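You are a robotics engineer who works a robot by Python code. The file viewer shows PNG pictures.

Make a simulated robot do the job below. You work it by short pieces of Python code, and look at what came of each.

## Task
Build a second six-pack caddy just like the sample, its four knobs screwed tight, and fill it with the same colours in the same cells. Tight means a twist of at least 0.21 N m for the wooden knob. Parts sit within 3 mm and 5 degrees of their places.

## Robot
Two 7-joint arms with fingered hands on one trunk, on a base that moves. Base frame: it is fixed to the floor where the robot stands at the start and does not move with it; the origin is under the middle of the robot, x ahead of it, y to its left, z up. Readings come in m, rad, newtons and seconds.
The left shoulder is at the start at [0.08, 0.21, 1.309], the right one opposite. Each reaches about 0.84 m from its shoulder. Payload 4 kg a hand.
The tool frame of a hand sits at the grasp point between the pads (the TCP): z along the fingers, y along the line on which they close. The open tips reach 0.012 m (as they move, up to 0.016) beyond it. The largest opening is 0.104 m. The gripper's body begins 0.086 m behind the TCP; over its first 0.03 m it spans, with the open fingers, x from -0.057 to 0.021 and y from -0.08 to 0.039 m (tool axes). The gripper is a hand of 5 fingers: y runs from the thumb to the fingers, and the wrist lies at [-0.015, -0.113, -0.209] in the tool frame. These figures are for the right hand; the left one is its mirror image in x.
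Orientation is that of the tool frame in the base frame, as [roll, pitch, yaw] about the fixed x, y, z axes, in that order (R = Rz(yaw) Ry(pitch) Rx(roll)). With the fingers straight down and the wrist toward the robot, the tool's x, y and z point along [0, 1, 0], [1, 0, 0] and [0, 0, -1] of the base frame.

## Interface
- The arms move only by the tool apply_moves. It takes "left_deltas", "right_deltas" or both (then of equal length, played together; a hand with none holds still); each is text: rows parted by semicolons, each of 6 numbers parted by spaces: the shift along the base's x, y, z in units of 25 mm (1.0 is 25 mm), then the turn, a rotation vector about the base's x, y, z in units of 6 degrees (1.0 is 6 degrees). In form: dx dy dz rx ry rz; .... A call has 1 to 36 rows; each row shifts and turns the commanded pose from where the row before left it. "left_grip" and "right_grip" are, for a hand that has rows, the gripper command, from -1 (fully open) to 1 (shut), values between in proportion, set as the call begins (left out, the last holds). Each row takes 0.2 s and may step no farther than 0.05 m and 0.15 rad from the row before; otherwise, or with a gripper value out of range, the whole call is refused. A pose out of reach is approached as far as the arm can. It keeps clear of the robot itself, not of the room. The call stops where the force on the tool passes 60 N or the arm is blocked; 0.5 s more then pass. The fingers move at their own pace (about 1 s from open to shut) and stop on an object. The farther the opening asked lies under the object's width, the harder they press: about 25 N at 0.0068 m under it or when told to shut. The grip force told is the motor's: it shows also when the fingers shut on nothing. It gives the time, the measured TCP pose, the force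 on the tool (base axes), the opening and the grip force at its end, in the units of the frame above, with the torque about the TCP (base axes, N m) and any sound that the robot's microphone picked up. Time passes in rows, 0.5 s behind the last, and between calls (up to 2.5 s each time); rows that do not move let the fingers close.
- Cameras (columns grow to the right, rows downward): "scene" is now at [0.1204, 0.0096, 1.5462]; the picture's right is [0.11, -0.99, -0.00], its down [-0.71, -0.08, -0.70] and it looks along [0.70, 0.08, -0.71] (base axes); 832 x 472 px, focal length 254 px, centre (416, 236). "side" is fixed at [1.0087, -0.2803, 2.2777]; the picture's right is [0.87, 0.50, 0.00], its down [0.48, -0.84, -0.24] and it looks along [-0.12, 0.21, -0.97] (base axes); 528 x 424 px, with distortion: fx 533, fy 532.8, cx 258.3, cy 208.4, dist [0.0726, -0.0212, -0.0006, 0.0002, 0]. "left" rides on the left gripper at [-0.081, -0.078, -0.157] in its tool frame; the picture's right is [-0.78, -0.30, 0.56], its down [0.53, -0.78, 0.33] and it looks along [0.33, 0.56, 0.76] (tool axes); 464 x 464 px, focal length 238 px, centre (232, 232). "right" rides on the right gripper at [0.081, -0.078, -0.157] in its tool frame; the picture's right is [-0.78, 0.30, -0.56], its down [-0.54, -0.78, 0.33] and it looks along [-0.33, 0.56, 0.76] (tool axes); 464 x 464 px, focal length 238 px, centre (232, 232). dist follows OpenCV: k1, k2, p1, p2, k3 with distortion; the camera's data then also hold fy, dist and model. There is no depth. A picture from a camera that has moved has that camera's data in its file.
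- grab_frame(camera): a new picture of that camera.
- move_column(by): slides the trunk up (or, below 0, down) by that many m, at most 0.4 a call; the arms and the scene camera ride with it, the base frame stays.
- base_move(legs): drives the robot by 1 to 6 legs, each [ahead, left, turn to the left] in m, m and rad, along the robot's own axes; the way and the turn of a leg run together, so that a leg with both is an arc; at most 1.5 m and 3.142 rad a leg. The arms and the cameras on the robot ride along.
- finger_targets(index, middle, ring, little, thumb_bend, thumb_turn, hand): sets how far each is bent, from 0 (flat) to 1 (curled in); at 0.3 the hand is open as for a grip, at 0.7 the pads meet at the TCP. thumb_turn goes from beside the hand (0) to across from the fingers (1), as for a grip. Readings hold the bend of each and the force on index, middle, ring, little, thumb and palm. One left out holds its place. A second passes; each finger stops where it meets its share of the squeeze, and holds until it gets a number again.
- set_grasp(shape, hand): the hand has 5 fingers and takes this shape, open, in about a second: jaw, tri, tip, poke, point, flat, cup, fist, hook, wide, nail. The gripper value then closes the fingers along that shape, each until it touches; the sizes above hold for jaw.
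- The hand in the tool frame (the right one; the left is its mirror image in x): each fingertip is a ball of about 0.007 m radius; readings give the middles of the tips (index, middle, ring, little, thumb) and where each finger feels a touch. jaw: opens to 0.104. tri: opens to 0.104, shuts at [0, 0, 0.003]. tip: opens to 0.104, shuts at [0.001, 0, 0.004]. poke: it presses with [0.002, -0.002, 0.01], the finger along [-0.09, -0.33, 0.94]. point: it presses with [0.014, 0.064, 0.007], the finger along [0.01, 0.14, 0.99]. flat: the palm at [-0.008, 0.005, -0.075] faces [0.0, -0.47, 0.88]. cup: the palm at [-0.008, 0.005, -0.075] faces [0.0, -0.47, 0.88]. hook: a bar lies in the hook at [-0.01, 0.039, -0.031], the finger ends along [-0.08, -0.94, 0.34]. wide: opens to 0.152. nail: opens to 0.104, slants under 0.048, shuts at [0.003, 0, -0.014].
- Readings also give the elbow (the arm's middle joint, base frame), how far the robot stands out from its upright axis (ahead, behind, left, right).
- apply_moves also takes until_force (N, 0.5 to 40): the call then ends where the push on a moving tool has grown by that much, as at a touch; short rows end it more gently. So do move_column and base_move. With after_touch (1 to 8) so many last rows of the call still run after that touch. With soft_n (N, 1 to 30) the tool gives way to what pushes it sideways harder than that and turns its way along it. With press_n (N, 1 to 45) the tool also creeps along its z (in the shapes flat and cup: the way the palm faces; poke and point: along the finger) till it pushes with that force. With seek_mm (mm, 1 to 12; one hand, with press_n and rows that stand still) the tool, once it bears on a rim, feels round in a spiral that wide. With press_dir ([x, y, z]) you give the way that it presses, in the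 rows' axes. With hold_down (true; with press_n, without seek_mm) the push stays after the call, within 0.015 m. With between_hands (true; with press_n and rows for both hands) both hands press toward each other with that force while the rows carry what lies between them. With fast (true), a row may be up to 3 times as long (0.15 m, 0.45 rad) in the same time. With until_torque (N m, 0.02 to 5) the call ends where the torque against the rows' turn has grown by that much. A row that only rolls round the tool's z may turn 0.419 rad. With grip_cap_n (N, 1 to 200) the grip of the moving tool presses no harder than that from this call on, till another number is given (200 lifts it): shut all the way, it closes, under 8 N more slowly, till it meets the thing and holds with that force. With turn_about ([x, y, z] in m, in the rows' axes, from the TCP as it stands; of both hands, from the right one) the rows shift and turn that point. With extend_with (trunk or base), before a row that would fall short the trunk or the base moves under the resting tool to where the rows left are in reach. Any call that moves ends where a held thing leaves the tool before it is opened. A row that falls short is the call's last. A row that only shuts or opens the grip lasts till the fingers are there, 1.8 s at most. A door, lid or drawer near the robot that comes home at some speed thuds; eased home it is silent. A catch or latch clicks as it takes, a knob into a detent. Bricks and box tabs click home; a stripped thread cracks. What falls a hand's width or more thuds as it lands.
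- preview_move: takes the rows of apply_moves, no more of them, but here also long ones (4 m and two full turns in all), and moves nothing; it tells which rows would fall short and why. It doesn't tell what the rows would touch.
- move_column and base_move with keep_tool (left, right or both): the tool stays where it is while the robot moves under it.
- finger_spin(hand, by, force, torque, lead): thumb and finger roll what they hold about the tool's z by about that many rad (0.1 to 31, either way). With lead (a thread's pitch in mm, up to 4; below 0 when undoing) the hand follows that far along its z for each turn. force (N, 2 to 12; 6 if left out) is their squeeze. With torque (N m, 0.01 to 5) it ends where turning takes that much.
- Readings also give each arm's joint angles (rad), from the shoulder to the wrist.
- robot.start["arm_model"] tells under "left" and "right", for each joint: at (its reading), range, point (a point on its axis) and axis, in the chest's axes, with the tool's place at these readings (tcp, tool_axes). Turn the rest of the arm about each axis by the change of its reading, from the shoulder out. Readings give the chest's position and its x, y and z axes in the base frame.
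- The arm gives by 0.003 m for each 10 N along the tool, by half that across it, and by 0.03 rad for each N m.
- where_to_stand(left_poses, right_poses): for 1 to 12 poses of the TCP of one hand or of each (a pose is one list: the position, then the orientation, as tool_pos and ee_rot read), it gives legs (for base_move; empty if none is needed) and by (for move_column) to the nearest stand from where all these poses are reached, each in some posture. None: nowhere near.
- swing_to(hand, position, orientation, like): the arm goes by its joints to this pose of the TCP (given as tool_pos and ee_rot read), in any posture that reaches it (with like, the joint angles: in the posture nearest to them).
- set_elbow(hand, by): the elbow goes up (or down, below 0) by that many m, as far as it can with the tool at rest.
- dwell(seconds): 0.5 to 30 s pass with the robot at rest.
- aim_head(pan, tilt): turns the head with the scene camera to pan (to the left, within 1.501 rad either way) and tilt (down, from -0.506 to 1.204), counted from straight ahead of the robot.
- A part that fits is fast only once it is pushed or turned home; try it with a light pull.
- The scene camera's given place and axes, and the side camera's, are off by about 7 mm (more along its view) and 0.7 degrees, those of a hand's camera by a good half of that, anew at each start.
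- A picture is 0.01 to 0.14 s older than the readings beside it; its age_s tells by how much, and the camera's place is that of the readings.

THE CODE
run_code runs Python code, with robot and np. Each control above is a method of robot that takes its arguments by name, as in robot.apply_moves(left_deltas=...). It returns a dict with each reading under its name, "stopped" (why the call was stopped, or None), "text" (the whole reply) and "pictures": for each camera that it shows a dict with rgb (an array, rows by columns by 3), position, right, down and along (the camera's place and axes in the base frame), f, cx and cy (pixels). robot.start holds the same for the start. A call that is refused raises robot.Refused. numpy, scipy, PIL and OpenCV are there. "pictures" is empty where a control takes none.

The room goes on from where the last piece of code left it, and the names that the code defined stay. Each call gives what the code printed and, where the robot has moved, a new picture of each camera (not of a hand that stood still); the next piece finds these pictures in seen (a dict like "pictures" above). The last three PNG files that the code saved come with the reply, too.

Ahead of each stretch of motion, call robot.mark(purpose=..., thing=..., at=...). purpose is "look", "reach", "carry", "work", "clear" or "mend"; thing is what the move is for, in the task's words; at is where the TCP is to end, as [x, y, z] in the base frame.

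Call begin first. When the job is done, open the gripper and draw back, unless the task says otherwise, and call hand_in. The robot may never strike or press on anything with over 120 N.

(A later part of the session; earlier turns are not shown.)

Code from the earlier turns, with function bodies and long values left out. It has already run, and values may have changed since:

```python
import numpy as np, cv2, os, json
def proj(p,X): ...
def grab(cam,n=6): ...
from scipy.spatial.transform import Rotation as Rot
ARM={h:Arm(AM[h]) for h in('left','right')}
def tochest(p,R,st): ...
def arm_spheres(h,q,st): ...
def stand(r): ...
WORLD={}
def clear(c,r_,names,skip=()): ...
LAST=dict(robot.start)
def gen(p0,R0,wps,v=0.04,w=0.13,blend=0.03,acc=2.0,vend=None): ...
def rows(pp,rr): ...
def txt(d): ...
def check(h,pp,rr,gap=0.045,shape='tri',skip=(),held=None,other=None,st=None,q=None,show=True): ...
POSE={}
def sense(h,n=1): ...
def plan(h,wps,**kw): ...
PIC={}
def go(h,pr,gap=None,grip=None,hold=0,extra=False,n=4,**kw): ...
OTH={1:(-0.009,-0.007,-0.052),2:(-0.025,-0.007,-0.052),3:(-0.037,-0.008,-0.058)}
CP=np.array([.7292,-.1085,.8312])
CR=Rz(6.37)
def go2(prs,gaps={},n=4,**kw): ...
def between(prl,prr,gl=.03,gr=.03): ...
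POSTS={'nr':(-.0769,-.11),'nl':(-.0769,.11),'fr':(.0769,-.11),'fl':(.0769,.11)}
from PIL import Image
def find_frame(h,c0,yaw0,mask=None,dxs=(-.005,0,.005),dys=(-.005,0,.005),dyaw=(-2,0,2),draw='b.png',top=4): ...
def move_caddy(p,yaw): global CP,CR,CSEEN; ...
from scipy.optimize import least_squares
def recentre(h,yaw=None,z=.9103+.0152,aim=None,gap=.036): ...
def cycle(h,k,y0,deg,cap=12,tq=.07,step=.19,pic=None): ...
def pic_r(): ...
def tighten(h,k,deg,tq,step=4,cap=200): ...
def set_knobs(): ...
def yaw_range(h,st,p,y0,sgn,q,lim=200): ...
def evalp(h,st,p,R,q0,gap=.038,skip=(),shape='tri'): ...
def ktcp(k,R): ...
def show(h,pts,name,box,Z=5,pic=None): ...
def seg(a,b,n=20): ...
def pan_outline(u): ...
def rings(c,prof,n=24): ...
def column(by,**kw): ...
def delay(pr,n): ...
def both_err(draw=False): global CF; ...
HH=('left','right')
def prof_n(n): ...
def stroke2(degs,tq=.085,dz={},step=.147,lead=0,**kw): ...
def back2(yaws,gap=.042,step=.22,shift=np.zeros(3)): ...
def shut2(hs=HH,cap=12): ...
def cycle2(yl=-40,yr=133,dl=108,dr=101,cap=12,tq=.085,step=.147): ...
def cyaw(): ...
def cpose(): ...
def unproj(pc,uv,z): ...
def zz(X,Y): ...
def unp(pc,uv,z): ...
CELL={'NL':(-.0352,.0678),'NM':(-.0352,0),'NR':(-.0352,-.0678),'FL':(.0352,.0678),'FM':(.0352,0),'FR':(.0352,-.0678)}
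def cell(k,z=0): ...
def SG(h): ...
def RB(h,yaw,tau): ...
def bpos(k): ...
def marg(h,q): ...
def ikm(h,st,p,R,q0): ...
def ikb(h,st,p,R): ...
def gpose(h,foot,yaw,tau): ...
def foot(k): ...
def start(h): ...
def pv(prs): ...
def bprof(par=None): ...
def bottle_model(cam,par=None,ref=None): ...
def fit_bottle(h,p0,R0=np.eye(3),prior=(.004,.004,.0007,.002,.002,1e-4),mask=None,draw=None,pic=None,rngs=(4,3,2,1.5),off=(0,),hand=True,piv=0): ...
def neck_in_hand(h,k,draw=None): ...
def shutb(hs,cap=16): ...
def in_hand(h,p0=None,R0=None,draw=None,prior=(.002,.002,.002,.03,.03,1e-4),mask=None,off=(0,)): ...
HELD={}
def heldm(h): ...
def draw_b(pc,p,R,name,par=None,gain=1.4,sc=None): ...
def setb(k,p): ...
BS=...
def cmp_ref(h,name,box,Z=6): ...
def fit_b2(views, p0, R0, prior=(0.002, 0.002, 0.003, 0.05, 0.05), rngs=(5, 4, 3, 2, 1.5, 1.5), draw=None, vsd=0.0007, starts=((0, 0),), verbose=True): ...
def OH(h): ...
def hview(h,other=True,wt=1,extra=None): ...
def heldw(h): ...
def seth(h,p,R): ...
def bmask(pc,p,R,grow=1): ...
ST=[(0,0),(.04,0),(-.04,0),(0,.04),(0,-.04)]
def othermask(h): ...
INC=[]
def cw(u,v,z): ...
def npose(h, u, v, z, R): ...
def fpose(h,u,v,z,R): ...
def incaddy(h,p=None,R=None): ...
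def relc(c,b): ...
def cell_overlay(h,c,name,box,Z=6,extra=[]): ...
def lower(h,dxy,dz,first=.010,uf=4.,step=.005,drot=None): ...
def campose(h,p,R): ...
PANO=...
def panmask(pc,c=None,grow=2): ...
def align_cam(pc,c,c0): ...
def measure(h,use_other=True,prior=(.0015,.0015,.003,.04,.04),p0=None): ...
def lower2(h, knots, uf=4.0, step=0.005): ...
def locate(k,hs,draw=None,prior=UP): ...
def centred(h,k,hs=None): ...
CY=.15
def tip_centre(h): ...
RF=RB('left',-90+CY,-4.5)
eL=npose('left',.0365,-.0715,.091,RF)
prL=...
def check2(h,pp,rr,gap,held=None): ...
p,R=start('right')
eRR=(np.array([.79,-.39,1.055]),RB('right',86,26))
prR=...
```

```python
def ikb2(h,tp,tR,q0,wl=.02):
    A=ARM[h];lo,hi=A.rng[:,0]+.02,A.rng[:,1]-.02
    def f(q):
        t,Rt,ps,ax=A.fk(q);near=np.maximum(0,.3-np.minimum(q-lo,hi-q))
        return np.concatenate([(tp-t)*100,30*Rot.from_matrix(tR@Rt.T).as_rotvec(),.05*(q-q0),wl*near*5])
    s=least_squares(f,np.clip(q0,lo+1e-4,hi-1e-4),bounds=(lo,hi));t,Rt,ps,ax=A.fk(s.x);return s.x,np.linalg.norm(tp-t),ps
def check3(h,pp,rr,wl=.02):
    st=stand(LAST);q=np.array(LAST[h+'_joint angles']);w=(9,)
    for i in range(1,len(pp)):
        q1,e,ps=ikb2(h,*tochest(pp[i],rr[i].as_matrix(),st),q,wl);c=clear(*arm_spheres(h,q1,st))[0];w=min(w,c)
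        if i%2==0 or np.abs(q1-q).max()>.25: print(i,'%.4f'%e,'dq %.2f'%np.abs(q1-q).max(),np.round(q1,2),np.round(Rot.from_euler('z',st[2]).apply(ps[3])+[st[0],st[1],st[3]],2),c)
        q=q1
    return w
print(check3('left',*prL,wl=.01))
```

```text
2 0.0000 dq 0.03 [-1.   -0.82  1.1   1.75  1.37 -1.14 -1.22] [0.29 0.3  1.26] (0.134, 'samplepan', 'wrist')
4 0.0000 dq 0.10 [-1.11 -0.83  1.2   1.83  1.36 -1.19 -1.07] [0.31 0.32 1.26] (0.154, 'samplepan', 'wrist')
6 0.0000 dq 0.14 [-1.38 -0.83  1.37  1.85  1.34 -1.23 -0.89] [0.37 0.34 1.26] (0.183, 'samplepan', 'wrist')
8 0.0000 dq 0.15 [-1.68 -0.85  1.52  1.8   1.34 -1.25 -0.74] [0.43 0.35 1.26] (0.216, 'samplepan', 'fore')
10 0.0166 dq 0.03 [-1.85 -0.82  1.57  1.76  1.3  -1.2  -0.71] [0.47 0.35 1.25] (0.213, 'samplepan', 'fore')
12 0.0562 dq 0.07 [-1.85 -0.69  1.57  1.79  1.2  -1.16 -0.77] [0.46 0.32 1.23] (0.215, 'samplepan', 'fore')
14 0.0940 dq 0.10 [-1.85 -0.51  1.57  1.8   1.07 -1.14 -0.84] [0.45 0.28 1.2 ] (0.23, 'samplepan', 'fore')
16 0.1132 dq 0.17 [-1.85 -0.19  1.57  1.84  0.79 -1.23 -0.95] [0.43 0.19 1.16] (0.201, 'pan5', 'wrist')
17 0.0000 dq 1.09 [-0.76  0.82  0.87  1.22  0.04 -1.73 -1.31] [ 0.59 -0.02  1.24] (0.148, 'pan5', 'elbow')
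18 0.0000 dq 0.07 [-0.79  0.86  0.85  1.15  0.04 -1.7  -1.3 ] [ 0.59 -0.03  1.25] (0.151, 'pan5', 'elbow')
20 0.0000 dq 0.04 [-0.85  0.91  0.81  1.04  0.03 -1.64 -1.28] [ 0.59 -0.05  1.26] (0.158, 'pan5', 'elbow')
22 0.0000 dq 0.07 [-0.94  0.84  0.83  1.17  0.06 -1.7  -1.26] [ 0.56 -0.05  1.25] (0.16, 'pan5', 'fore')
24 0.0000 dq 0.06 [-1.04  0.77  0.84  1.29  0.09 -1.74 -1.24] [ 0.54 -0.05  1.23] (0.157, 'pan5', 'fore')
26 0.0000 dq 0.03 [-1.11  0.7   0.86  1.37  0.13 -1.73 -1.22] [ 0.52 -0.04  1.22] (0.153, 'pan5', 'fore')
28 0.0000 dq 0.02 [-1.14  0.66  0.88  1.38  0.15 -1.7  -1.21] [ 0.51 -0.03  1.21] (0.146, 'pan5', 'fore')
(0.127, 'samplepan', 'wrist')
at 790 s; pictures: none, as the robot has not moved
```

```python
p,R=start('left')
prL=gen(p,R,[(p+[.003,0,.04],R,.02),npose('left',.03,.27,.085,RB('left',-52,-4)),npose('left',.165,.13,.085,RB('left',-60,-4)),npose('left',.15,-.06,.112,RB('left',-82,-4))],v=.032,blend=.03,acc=3)
for i in range(0,len(prL[0]),2): print(i,clear(heldm('left')[0]@prL[1][i].as_matrix().T+prL[0][i],heldm('left')[1],['h']*len(BS))[0],end=' ')
r_=robot.preview_move(left_deltas=txt(rows(*prL)));print();print(r_['text'][:300],list(r_.keys()))
assert 'every row is in reach' in r_['text']
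robot.mark(purpose='carry',thing='orange bottle',at=[float(x) for x in eL[0]-[0,0,.091]])
r=go2({'left':delay(prL,1),'right':prR},gaps={'right':.042})
print(tip_centre('left'))
bl=fit_b2([hview('left'),hview('right')],*heldw('left'),prior=(.001,.001,.003,.05,.05),starts=ST,draw=['l.png','r.png']);seth('left',*bl)
```

```text
0 (0.079, 'sam_k00', 'h') 2 (0.079, 'sam_k00', 'h') 4 (0.097, 'sam_k00', 'h') 6 (0.129, 'sample', 'h') 8 (0.119, 'sl7', 'h') 10 (0.074, 'Kfl', 'h') 12 (0.039, 'Kfl', 'h') 14 (0.039, 'Kfl', 'h') 16 (0.045, 'Kfl', 'h') 18 (0.056, 'sl5', 'h') 20 (0.06, 'sl5', 'h') 22 (0.048, 'Kfr', 'h') 
every row is in reach
left fingertips at the last pose, as now bent (base frame): [[0.864, -0.2, 1.111], [0.881, -0.198, 1.11], [0.899, -0.172, 1.174], [0.909, -0.169, 1.178], [0.868, -0.163, 1.111]] ['stopped', 'text', 'every row is in reach', 'left fingertips at the last pose, as now bent (base frame)', 'pictures']
t 798.8 stop None left [ 0.8719 -0.182   1.1123] yaw -82.11 z [-0.0737 -0.0066 -0.9973] F [0.7, 0.2, -4.1] T [-0.02, -0.01, 0.01] gap 0.0188 gf 15.5
  q [-0.445, 0.773, -0.019, 1.047, 0.586, -1.51, -0.939] elbow [0.6207, 0.0492, 1.2286] chest [0.3739, -0.0891, 1.4568] ff [7.1, 8.4, 0.0, 0.0, 13.5, 0.0] tips [[-0.0084, 0.0157, 0.0039], [0.0086, 0.0169, 0.0042], [0.0264, -0.0051, -0.0654], [0.0375, -0.0052, -0.0698], [0.0003, -0.0184, 0.0037]]
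  cam-pose [ 0.8712 -0.1823  1.1116] err mm [ 1.   1.6 -1.6] rot [ 0.0016  0.0056 -0.0009]
t 798.8 stop None right [ 0.7908 -0.3891  1.0559] yaw 85.95 z [ 0.4373 -0.0331 -0.8987] F [-0.3, 0.0, -0.7] T [-0.01, 0.02, 0.01] gap 0.0424 gf 0.1
  q [0.29, 0.185, 0.524, 1.66, 0.705, -1.871, -2.21] elbow [0.5004, -0.2941, 1.1588] chest [0.3739, -0.0891, 1.4568] ff [0.0, 0.1, 0.1, 0.0, 0.0, 0.0] tips [[0.0095, 0.0275, 0.0042], [-0.0089, 0.0281, 0.0037], [-0.0246, -0.0067, -0.0555], [-0.0362, -0.0088, -0.0623], [-0.0015, -0.0286, 0.0034]]
  cam-pose [ 0.7908 -0.3904  1.0561] err mm [ 0.8 -0.4  1.1] rot [-0.0029 -0.0013 -0.001 ]
(array([ 0.001 ,  0.    , -0.0001]), np.float64(0.01841964998162965))
bottle foot [ 0.8704 -0.1778  0.9406] top leans deg [ 1.25 -1.04] scores [182, 182, 182, 182, 182] alt [[-0.0, 0.0, 0.0], [0.0, -0.0, 0.0]] offs [[0.2, -0.1, 1.0]]
   neck in tool mm [ 3.3 -1.   4.7] foot in tool [ 12.6  -4.1 170.5]
at 799 s; pictures: scene, right, left, side, l.png, r.png
```

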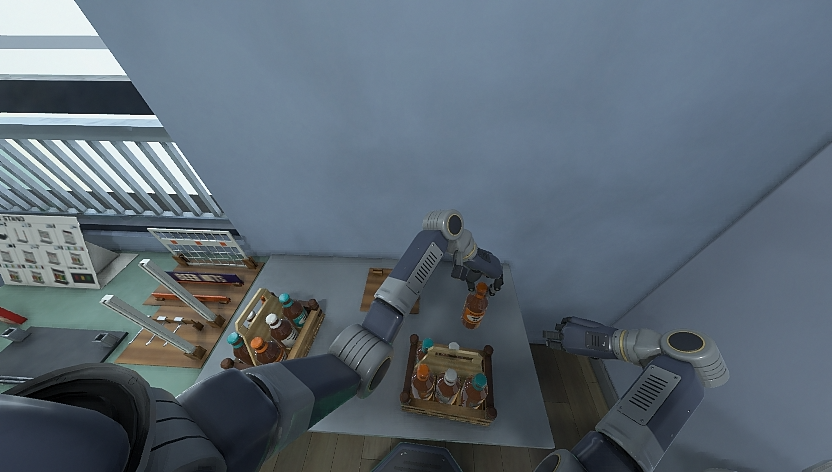

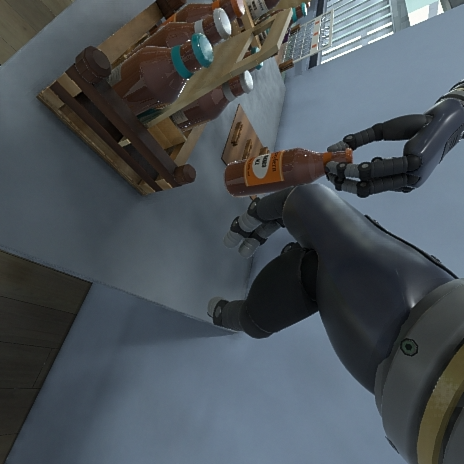

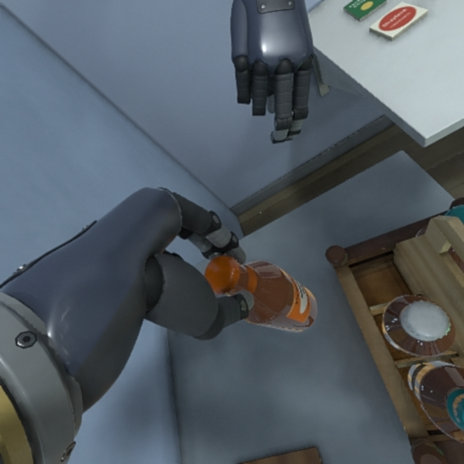

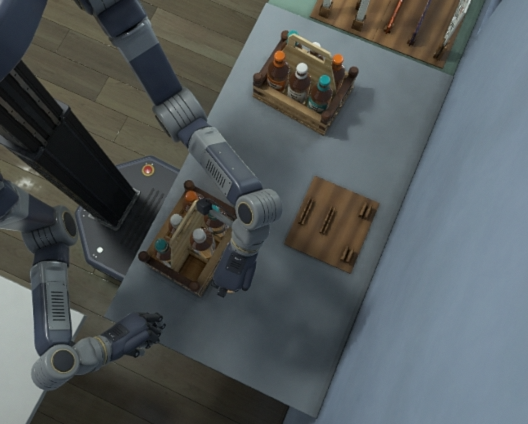

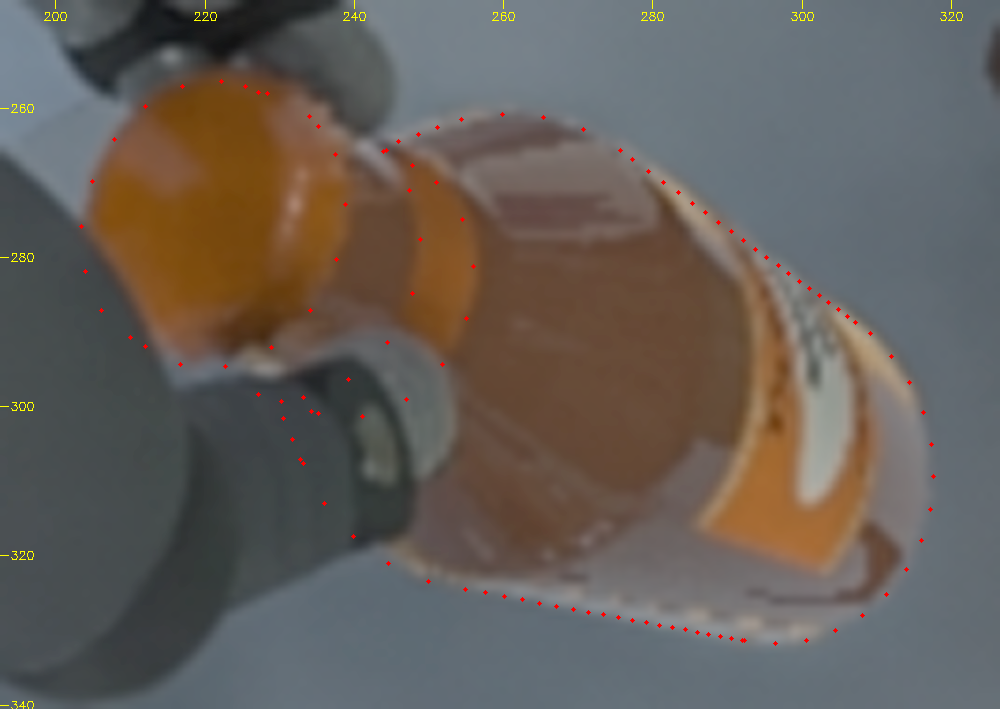

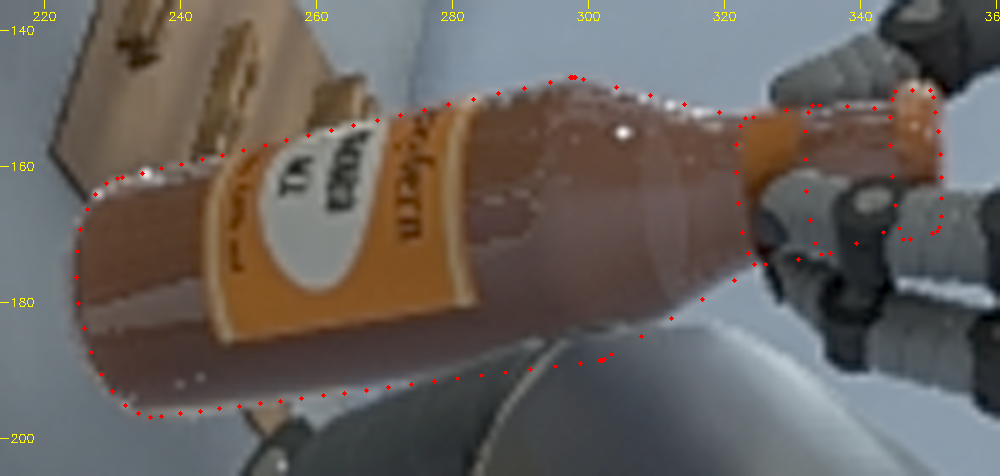

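```python
CY=.15;move_caddy([.7196,-.1244],CY);CSEEN=(CP.copy(),CR.copy());set_knobs()
for k,c in (('W2','NM'),('T2','FL'),('O2','NL'),('W1','FM'),('T1','NR')): setb(k,cell(c))
RF=RB('left',-90+CY,-4.5);p,R=start('left');print(incaddy('left'))
eL=fpose('left',.0330,-.0672,.090,RF);print(incaddy('left',*eL))
prL=gen(p,R,[(*fpose('left',.075,-.066,.116,RF),.022),(*fpose('left',.047,-.067,.108,RF),.014),(*eL,.010)],v=.022,blend=.012,acc=2.5)
d1,_=check('left',*prL,gap=.02,held=heldm('left'),other=OTH)
for i in range(len(prL[0])): print(i,clear(heldm('left')[0]@prL[1][i].as_matrix().T+prL[0][i],heldm('left')[1],['h']*len(BS))[0],end=' ')
bt=between(prL,plan('right',[(POSE['right'][0]+[0,0,1e-4],POSE['right'][1])]));assert d1>-.003 and bt>.04
robot.mark(purpose='carry',thing='orange bottle',at=[float(x) for x in eL[0]-[0,0,.09]])
r=go('left',prL,extra=True);PIC['right']=sense('right',4);print(tip_centre('left'))
cs,b,f,n=measure('left',use_other=True,prior=(.001,.001,.002,.04,.04))
cell_overlay('left',cs['left'],'k.png',(220,190,440,410),4)
```

```text
(array([150.6, -53.8, 108.3]), array([154.2, -56.9, 274.3]))
(array([ 33. , -67.2,  90. ]), array([ 36.7, -70.3, 255.9]))
rows 11 ikerr 0.000 marg 0.39 q_end [-0.54  0.49 -0.06  1.41  0.61 -1.58 -0.88] [(-0.001, 'pan0', 'held', 11), (-0.0, 'pan1', 'held', 11), (0.0, 'pan2', 'held', 11), (0.001, 'pan3', 'held', 11)]
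0 (0.051, 'Kfr', 'h') 1 (0.045, 'Kfr', 'h') 2 (0.035, 'Kfr', 'h') 3 (0.024, 'Kfr', 'h') 4 (0.016, 'Kfr', 'h') 5 (0.014, 'Kfr', 'h') 6 (0.012, 'Kfr', 'h') 7 (0.009, 'W1', 'h') 8 (0.008, 'W1', 'h') 9 (0.005, 'pan1', 'h') 10 (0.001, 'pan0', 'h') 11 (-0.001, 'pan0', 'h') between arms 0.090
t 801.5 stop None left [ 0.752  -0.1965  1.095 ] yaw -89.85 z [-0.0769  0.0044 -0.997 ] F [-0.3, 0.0, -4.6] T [-0.02, 0.01, -0.03] gap 0.0188 gf 16.1
  q [-0.541, 0.49, -0.079, 1.429, 0.604, -1.583, -0.86] elbow [0.5493, 0.0681, 1.1824] chest [0.3733, -0.0887, 1.4571] ff [6.9, 8.4, 0.1, 0.0, 13.4, 0.1] tips [[-0.0081, 0.0157, 0.004], [0.0086, 0.0169, 0.0042], [0.0264, -0.0051, -0.0654], [0.0375, -0.0052, -0.0698], [0.0004, -0.0198, 0.0029]]
  cam-pose [ 0.7518 -0.1969  1.0943] yaw -89.74 err mm [-1.7 -1.3  1.1] rot [0.0042 0.0007 0.0019]
(array([ 0.0013, -0.0007, -0.0001]), np.float64(0.019059067026812634))
    52 [ 0.7195 -0.1245  0.8329] [-0.0025 -0.0001  0.0659]
frame [ 0.7196 -0.1247  0.8325] [-0.008  -0.0039  0.0086] scores [50]
    106 [ 0.7191 -0.1258  0.8331] [0.0063 0.0082 0.1319]
frame [ 0.7191 -0.1257  0.8331] [0.0191 0.0216 0.1379] scores [105]
bottle foot [ 0.7514 -0.1913  0.9227] top leans deg [ 1.09 -1.7 ] scores [132, 132, 132, 131, 131] alt [[0.0, 0.0, -0.0], [0.0, 0.0, -0.0]] offs [[0.0, 0.5, 0.2]]
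   neck in tool mm [ 3.2 -0.6  5.6] foot in tool [ 13.2  -4.9 171.2]
in caddy: foot [ 31.8 -66.6  90.2] neck [ 35.  -71.6 256.1]
at 801 s; pictures: scene, left, side, bl.png, br.png, k.png
```

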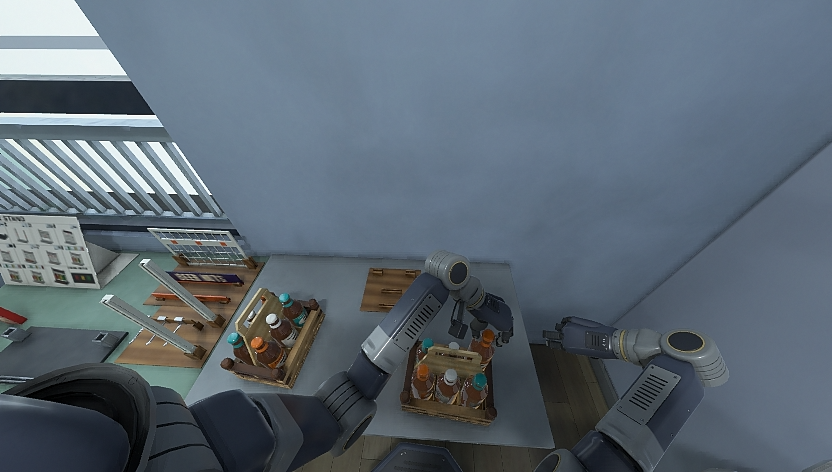

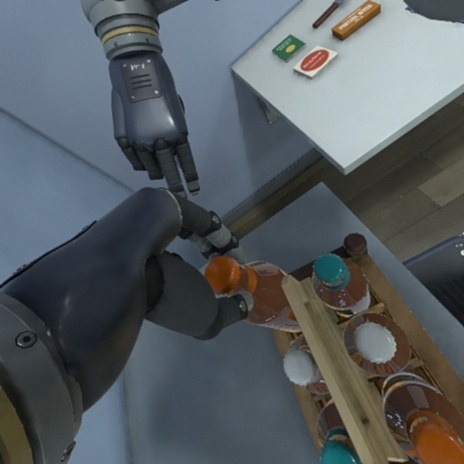

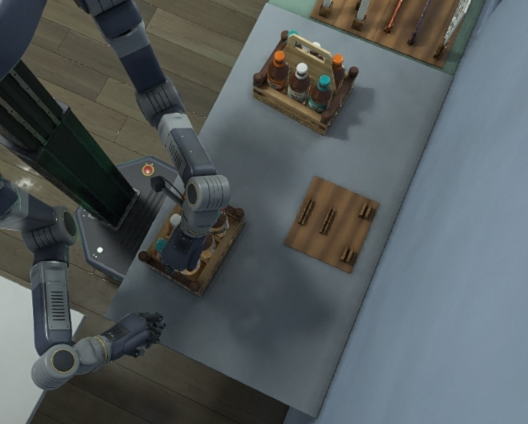

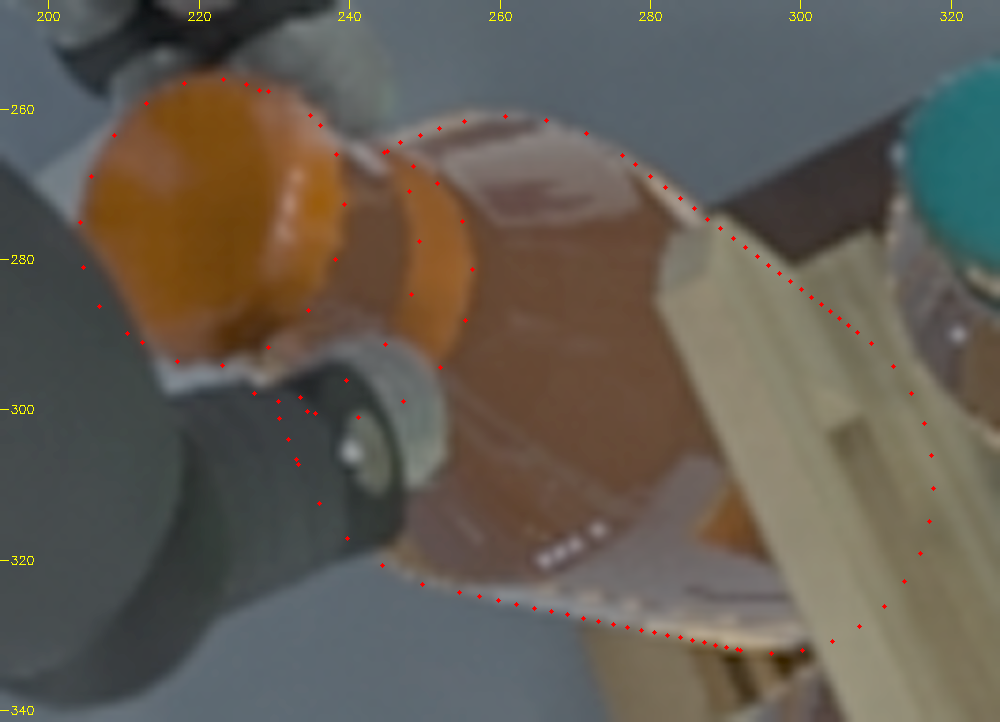

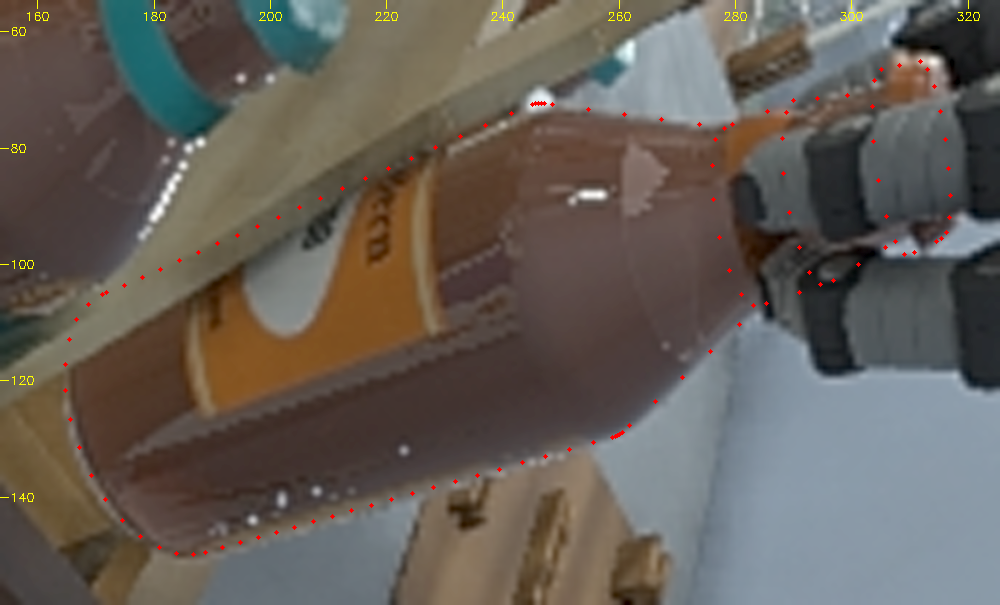

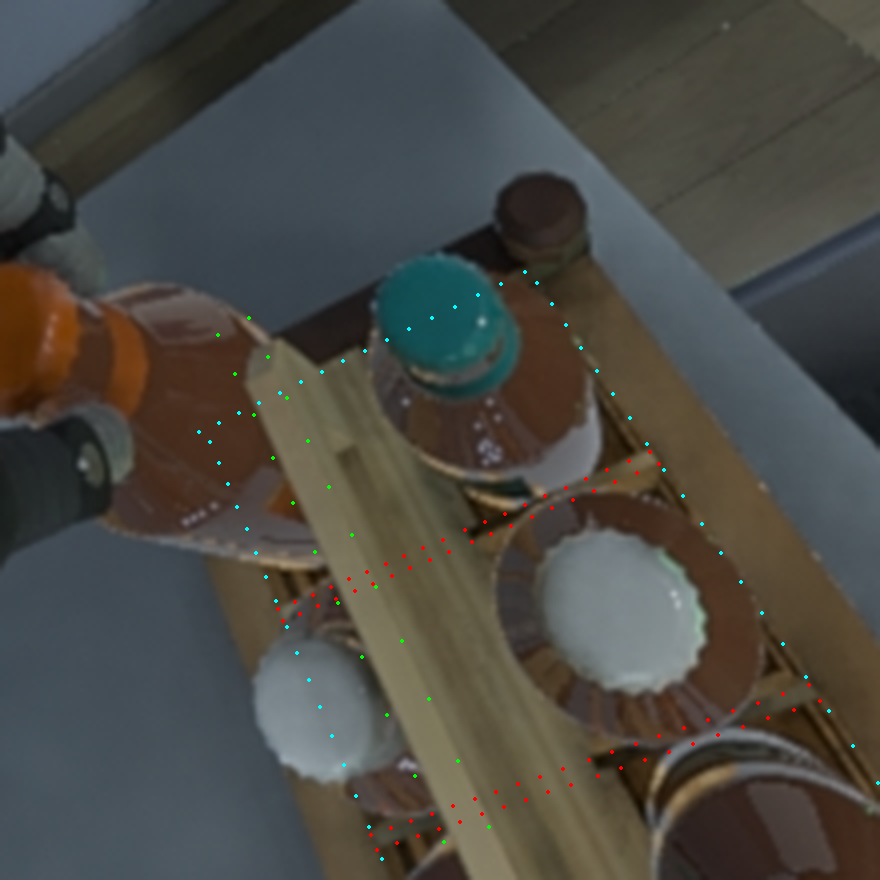

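```python
robot.mark(purpose='carry',thing='orange bottle',at=[float(x) for x in POSE['left'][0]-[0,0,.09]])
r=lower2('left',[(.008,.0013,-.0008),(.034,.0013,-.0009),(.072,.0008,.0028),(.099,.0008,.0028)])
for h in HH: Image.fromarray(np.asarray(PIC[h]['rgb']).astype(np.uint8)).resize((928,928),Image.BICUBIC).save(h[0]+'.png')
```

```text
t 806.1 stop stopped in row 20 (left hand): the force on the tool changed by as much as was asked; the commanded pose now lies on the row's line, as far along as the tool got left [ 0.7548 -0.1917  1.0024] yaw -89.88 z [-0.0729 -0.0007 -0.9973] F [0.7, 1.3, -2.9] T [0.0, -0.01, 0.02] gap 0.0188 gf 16.6
  q [-0.531, 0.401, -0.084, 1.229, 0.621, -1.34, -1.037] elbow [0.5298, 0.0834, 1.1732] chest [0.3732, -0.0887, 1.4571] ff [7.2, 8.4, 0.0, 0.0, 13.8, 0.0] tips [[-0.0081, 0.0157, 0.004], [0.0086, 0.0169, 0.0042], [0.0264, -0.0051, -0.0654], [0.0375, -0.0052, -0.0698], [0.0004, -0.0198, 0.0029]]
  went mm [  1.6   3.6 -92.8] foot, neck (array([ 34.4, -64.5,  -2.5]), array([ 36.5, -68.3, 163.5]))
at 806 s; pictures: scene, left, side, l.png, r.png
```

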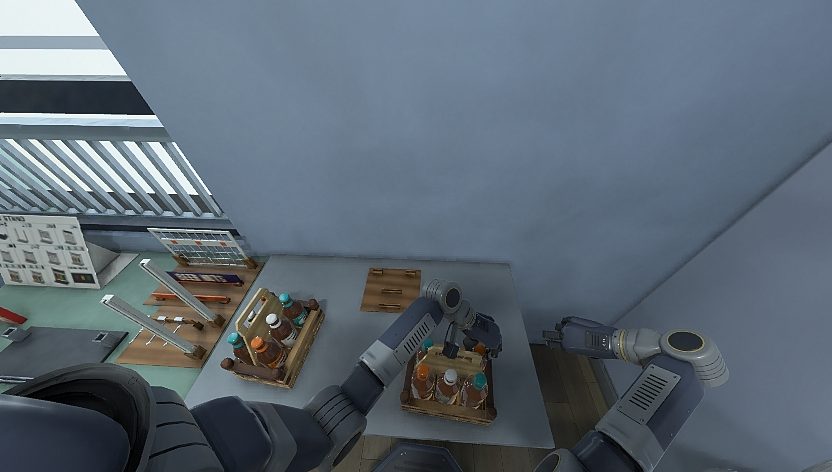

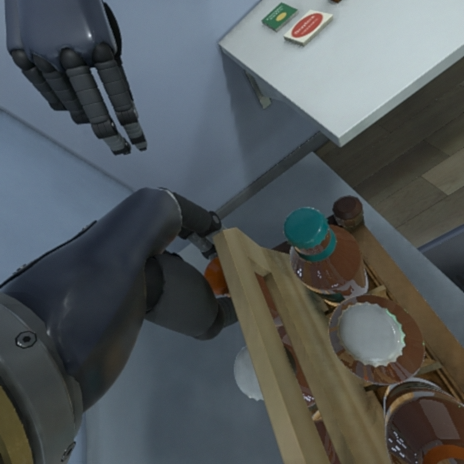

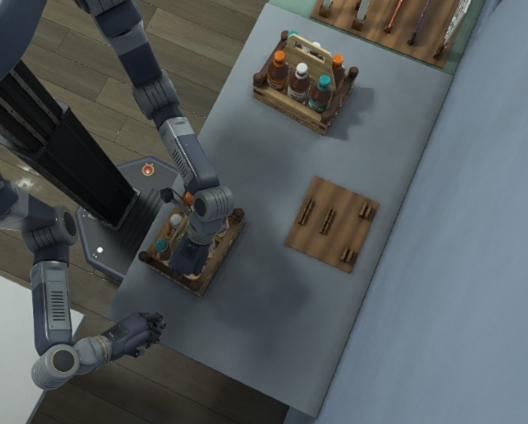

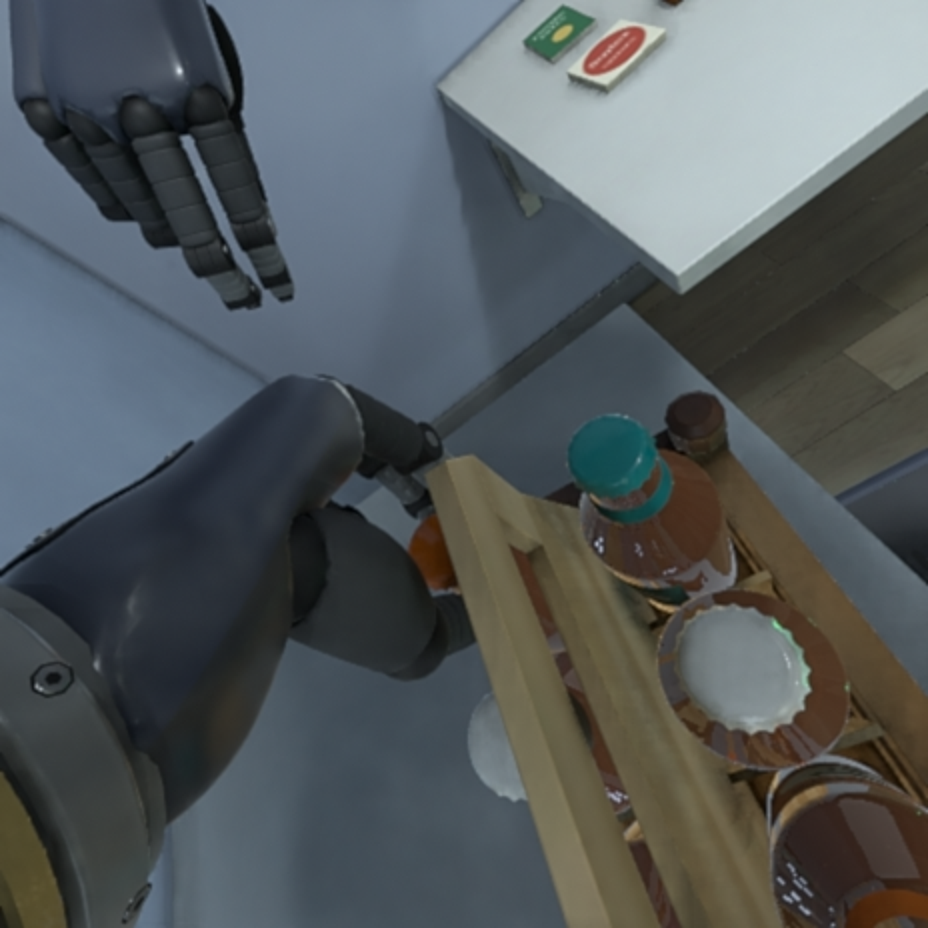

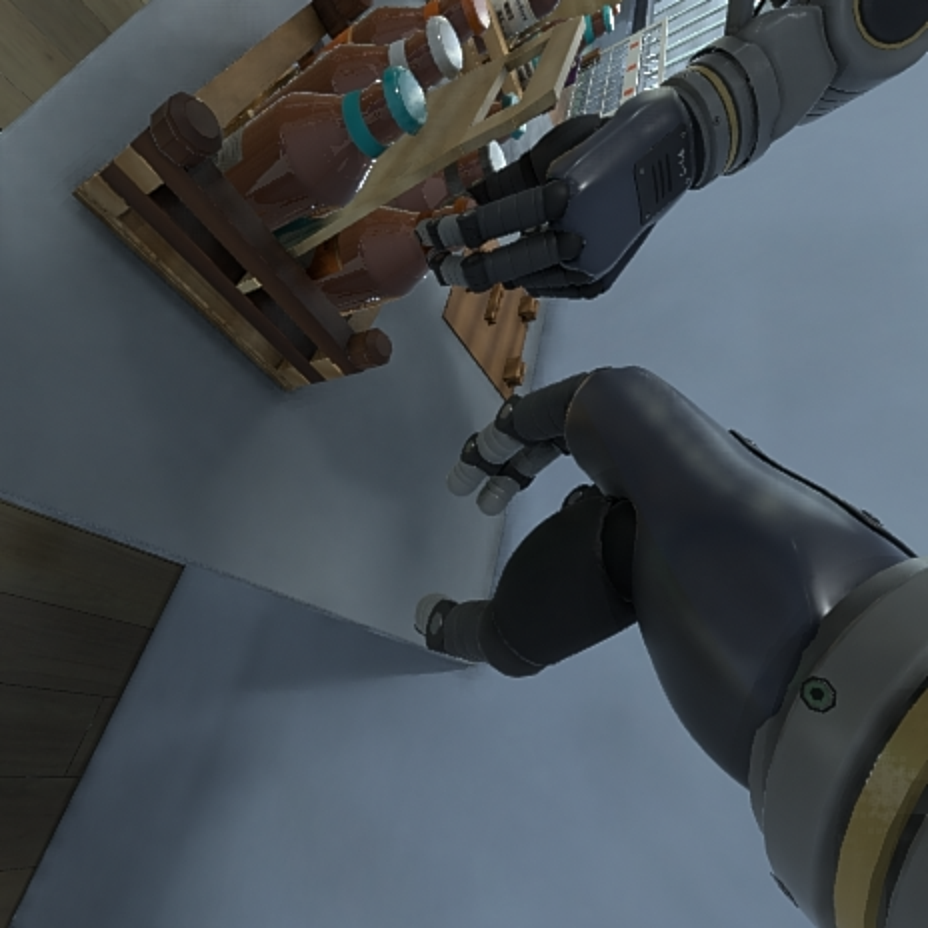

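```python
setb('O1',cell('FR'));INC.append('O1');HL=HELD.pop('left')
p,R=start('left');eLL=(np.array([.86,.10,1.09]),RB('left',-88,8))
prL=delay(gen(p,R,[(p+[.004,0,.052],R,.02),(np.array([.81,-.12,1.085]),RB('left',-89,-2)),eLL],v=.035,blend=.018,acc=2),1)
d1,_=check('left',*prL,gap=.042,other=OTH);assert d1>.002;pv({'left':prL})
robot.mark(purpose='clear',thing='caddy',at=[float(x) for x in eLL[0]])
r=go('left',prL,gap=.043,extra=True,n=8);PIC['right']=sense('right',8)
for h in HH: Image.fromarray(np.asarray(PIC[h]['rgb']).astype(np.uint8)).resize((928,928),Image.BICUBIC).save(h[0]+'.png')
ps=grab('scene',8);im=np.asarray(ps['rgb']).astype(float)[265:445,200:520];Image.fromarray(np.clip(255*(im/np.percentile(im,99))**.8,0,255).astype(np.uint8)).resize((1600,900),Image.BICUBIC).save('scene.png')
```

```text
rows 15 ikerr 0.000 marg 0.17 q_end [ 0.1   0.52  0.11  1.36  0.63 -1.84 -1.63] [(0.005, 'O1', 'th', 1), (0.011, 'W1', 'th', 1), (0.012, 'pan5', 'th', 1), (0.02, 'pan4', 'th', 1)]
15 every row is in reach
left fingertips at the last pose, as now bent (base frame): [[0.854, 0.085, 1.085], [0.871, 0.083, 1.087], [0.877, 0.106, 1.158], [0.887, 0.106, 1.165], [0.86, 0.12, 1.087]]
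t 811.1 stop None left [0.8608 0.0984 1.0887] yaw -87.92 z [ 0.1354  0.0065 -0.9908] F [0.0, 0.5, 0.1] T [0.0, 0.0, 0.01] gap 0.0418 gf 0.1
  q [0.11, 0.517, 0.08, 1.375, 0.644, -1.833, -1.618] elbow [0.5696, 0.1459, 1.1863] chest [0.3738, -0.0879, 1.4574] ff [0.0, 0.1, 0.0, 0.0, 0.0, 0.1] tips [[-0.0071, 0.0273, 0.0047], [0.0087, 0.0281, 0.0036], [0.0251, -0.0065, -0.056], [0.0363, -0.0089, -0.0626], [0.0001, -0.0297, 0.0033]]
  cam-pose [0.861  0.0992 1.0904] yaw -87.91 err mm [ 1.  -0.8  0.4] rot [0.0004 0.     0.0016]
at 811 s; pictures: scene, left, side, l.png, r.png, scene.png
```

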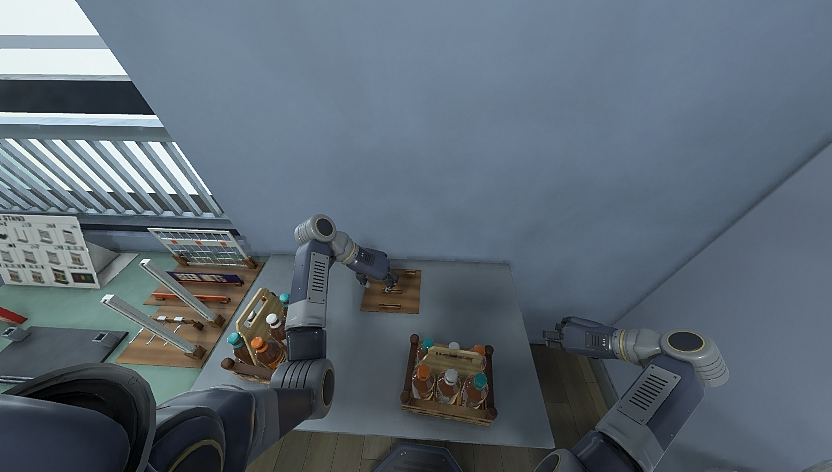

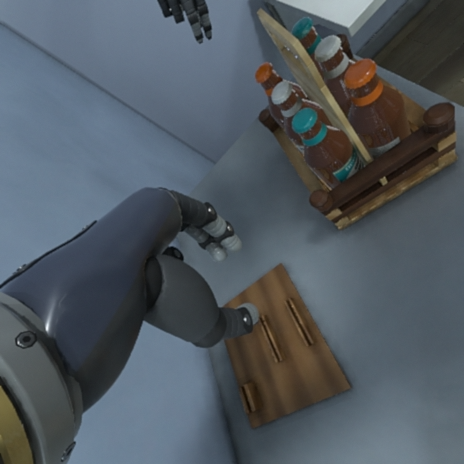

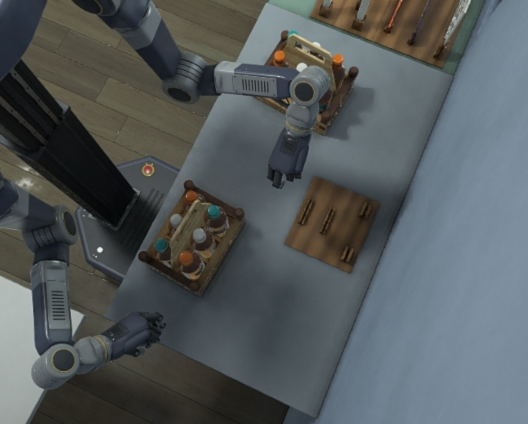

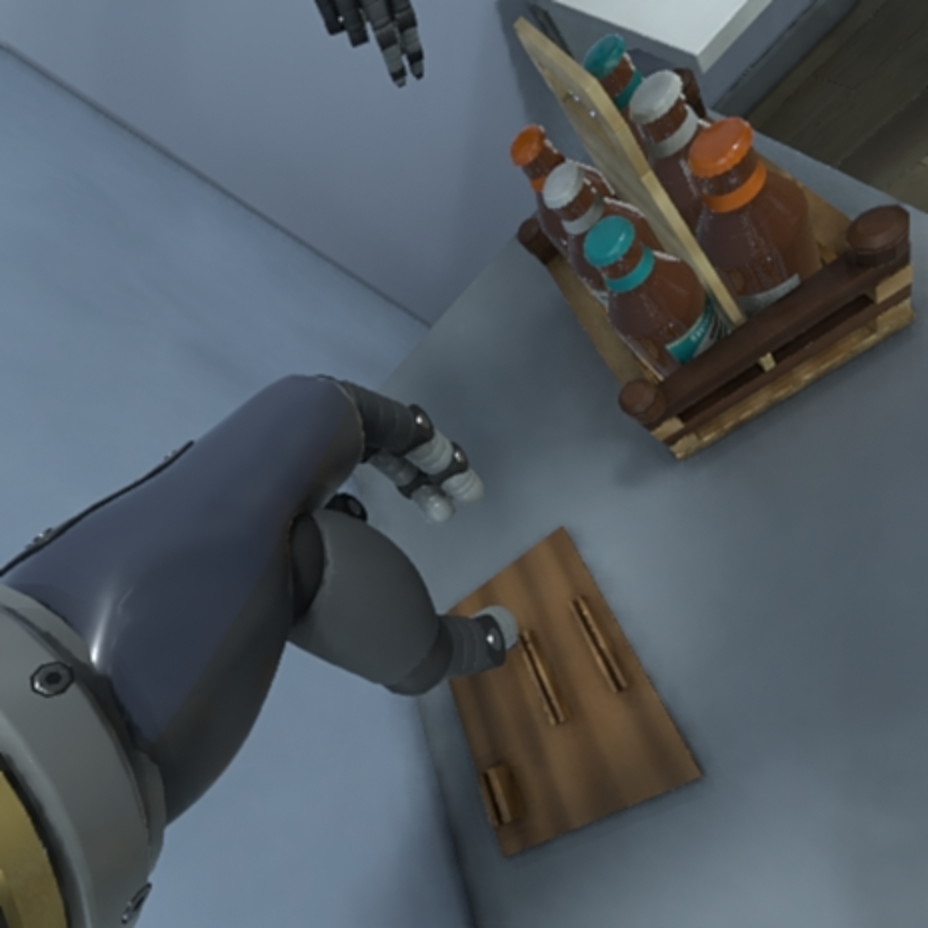

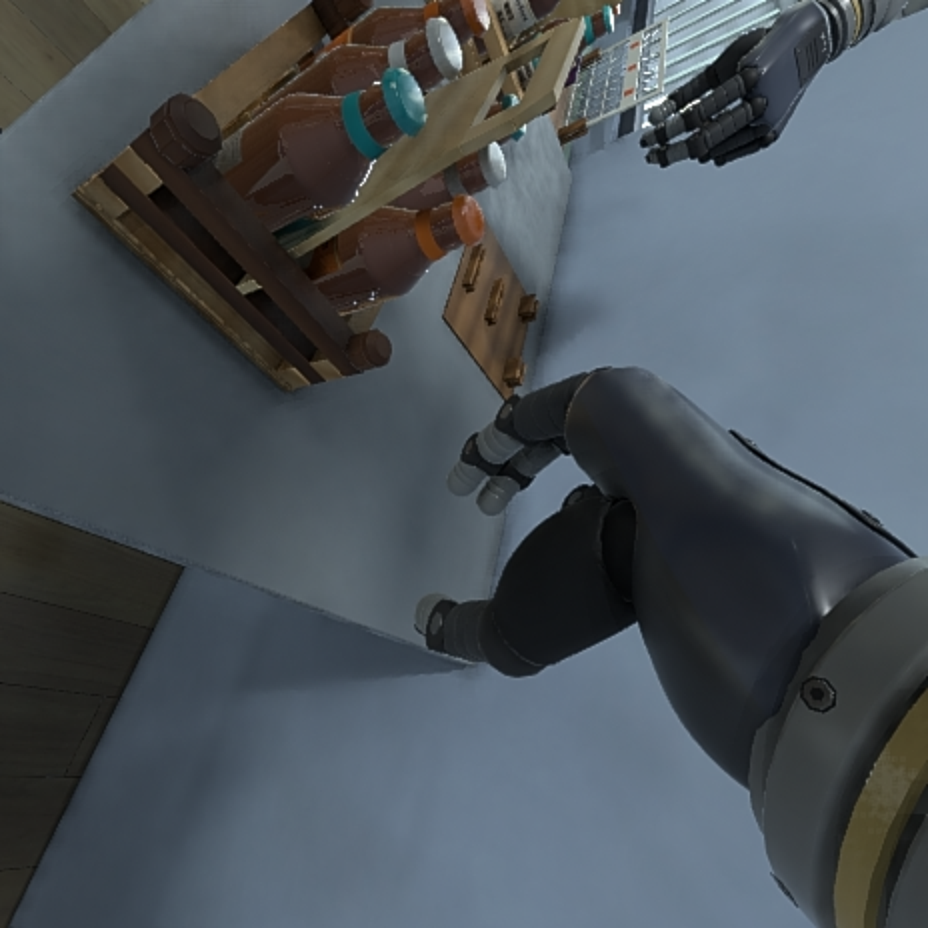

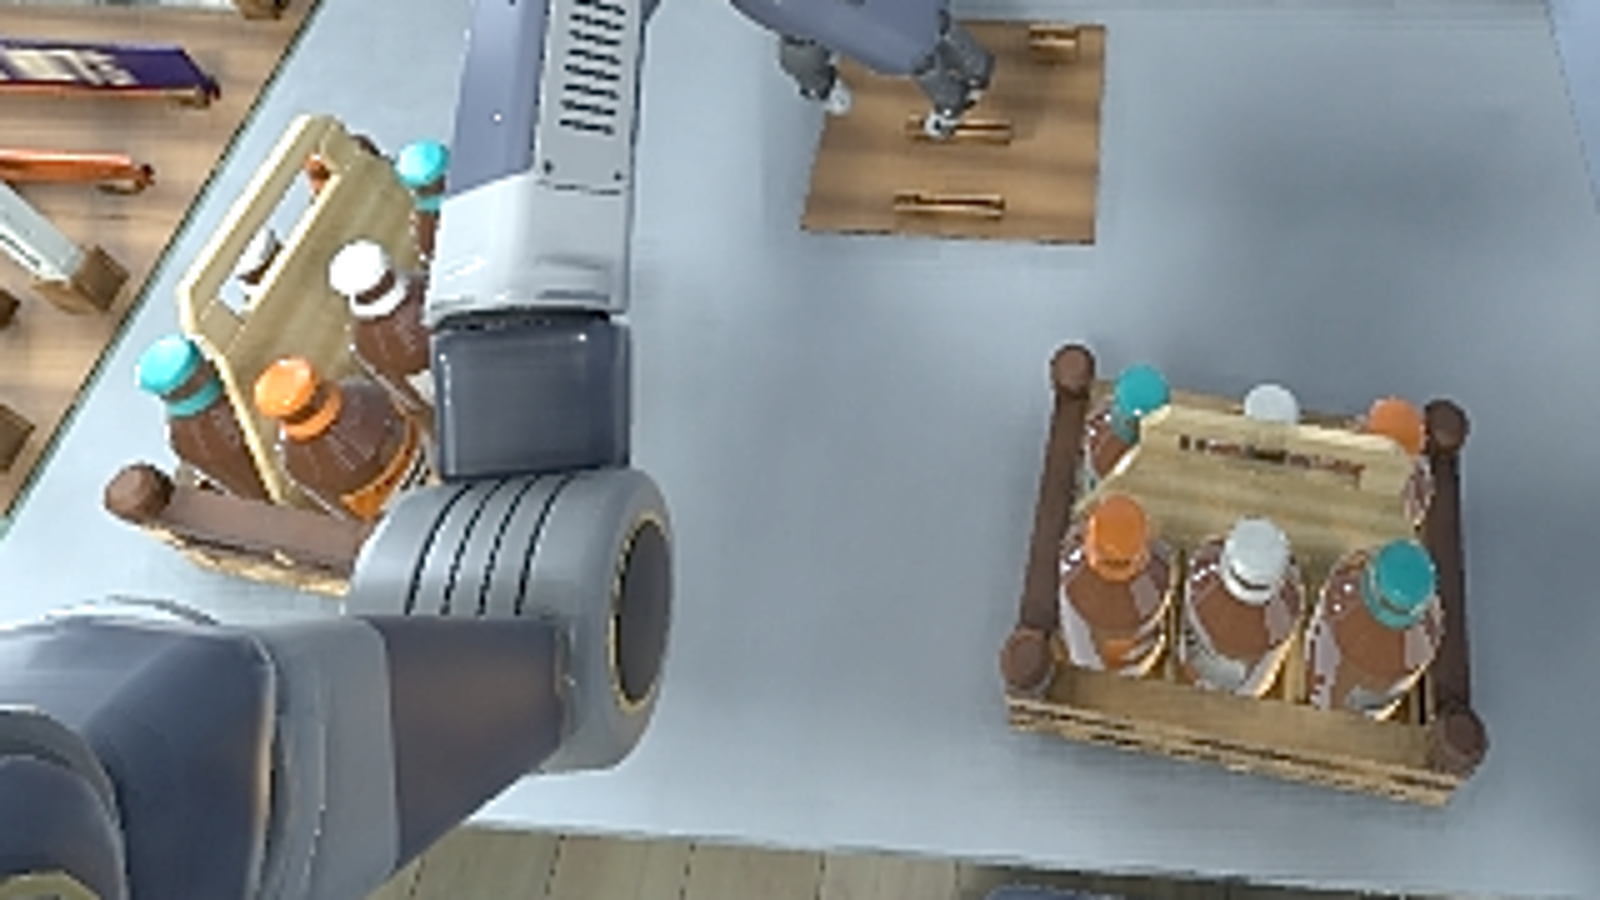

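```python
cs={h:find_frame(h,CP,CY,mask=othermask(h),dxs=(-.002,.002),dys=(-.002,.002),dyaw=(0,),draw=None,top=1) for h in HH}
def overlay_all(h,box,Z,name):
    c=cs[h];pts=[]
    for k in CELL: pts.append((rings(c[0]+c[1]@[*CELL[k],0],[(.0138,.188)],20),'red'))
    for u in (-.0035,.0035):
        O=np.array([[u,v,z] for v,z in PANO[1:-1]]);pts.append((np.vstack([np.linspace(a,b,8) for a,b in zip(O[:-1],O[1:])])@c[1].T+c[0],'lime'))
    for k,(u,v) in POSTS.items(): pts.append((rings(c[0]+c[1]@[u,v,.078],[(.0085,.024)],12),'cyan'))
    show(h,pts,name,box,Z)
overlay_all('left',(240,0,464,235),4,'l.png');overlay_all('right',(30,0,310,205),4,'r.png')
# caps by colour blob centres are hard; fit each cap + band with both views
for k,c in (('O2','NL'),('W2','NM'),('T1','NR'),('T2','FL'),('W1','FM'),('O1','FR')):
    vs=[]
    for h in HH:
        pc,mk,_=hview(h);p0=cs[h][0]+cs[h][1]@[*CELL[c],0]
        keep=np.zeros(mk.shape,np.uint8);cv2.fillConvexPoly(keep,cv2.convexHull(proj(pc,rings(p0,[(.021,.145),(.021,.195)])).astype(np.int32)),1);mk=mk|(keep==0)
        if (CR.T@(pc['position']-CP))[0]*CELL[c][0]<0: mk=mk|panmask(pc,cs[h])
        for c2 in CELL:
            q=cs[h][0]+cs[h][1]@[*CELL[c2],0]
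            if c2!=c and np.linalg.norm((q-pc['position'])[:2])<np.linalg.norm((p0-pc['position'])[:2]): mk=mk|bmask(pc,q,np.eye(3))
        vs.append((align_cam(pc,cs[h],(CP,CR)),mk,1))
    p,R=fit_b2(vs,cell(c),np.eye(3),prior=(.003,.003,.003,.002,.002),rngs=(3,2,1.5),vsd=.0005,verbose=False)
    print(k,c,'offset from the cell middle, mm',np.round((CR.T@(p-cell(c)))*1e3,1))
```

```text
119 [ 0.7199 -0.1233  0.8342] [ 0.012  -0.0139  0.1301]
frame [ 0.72   -0.1232  0.8343] [ 0.0286 -0.0396  0.13  ] scores [117]
    96 [ 0.7196 -0.1243  0.8343] [ 0.0029 -0.0024  0.0929]
frame [ 0.7196 -0.1243  0.8344] [ 0.0207 -0.0068  0.0906] scores [97]
O2 NL offset from the cell middle, mm [ 2.   2.  -1.5]
W2 NM offset from the cell middle, mm [ 2.   1.6 -1.4]
T1 NR offset from the cell middle, mm [ 2.8 -0.5 -1.8]
T2 FL offset from the cell middle, mm [-2.6  0.3  0.6]
W1 FM offset from the cell middle, mm [-2.4 -1.9 -1.3]
O1 FR offset from the cell middle, mm [-0.8  1.4 -2.1]
at 811 s; pictures: l.png, r.png
```

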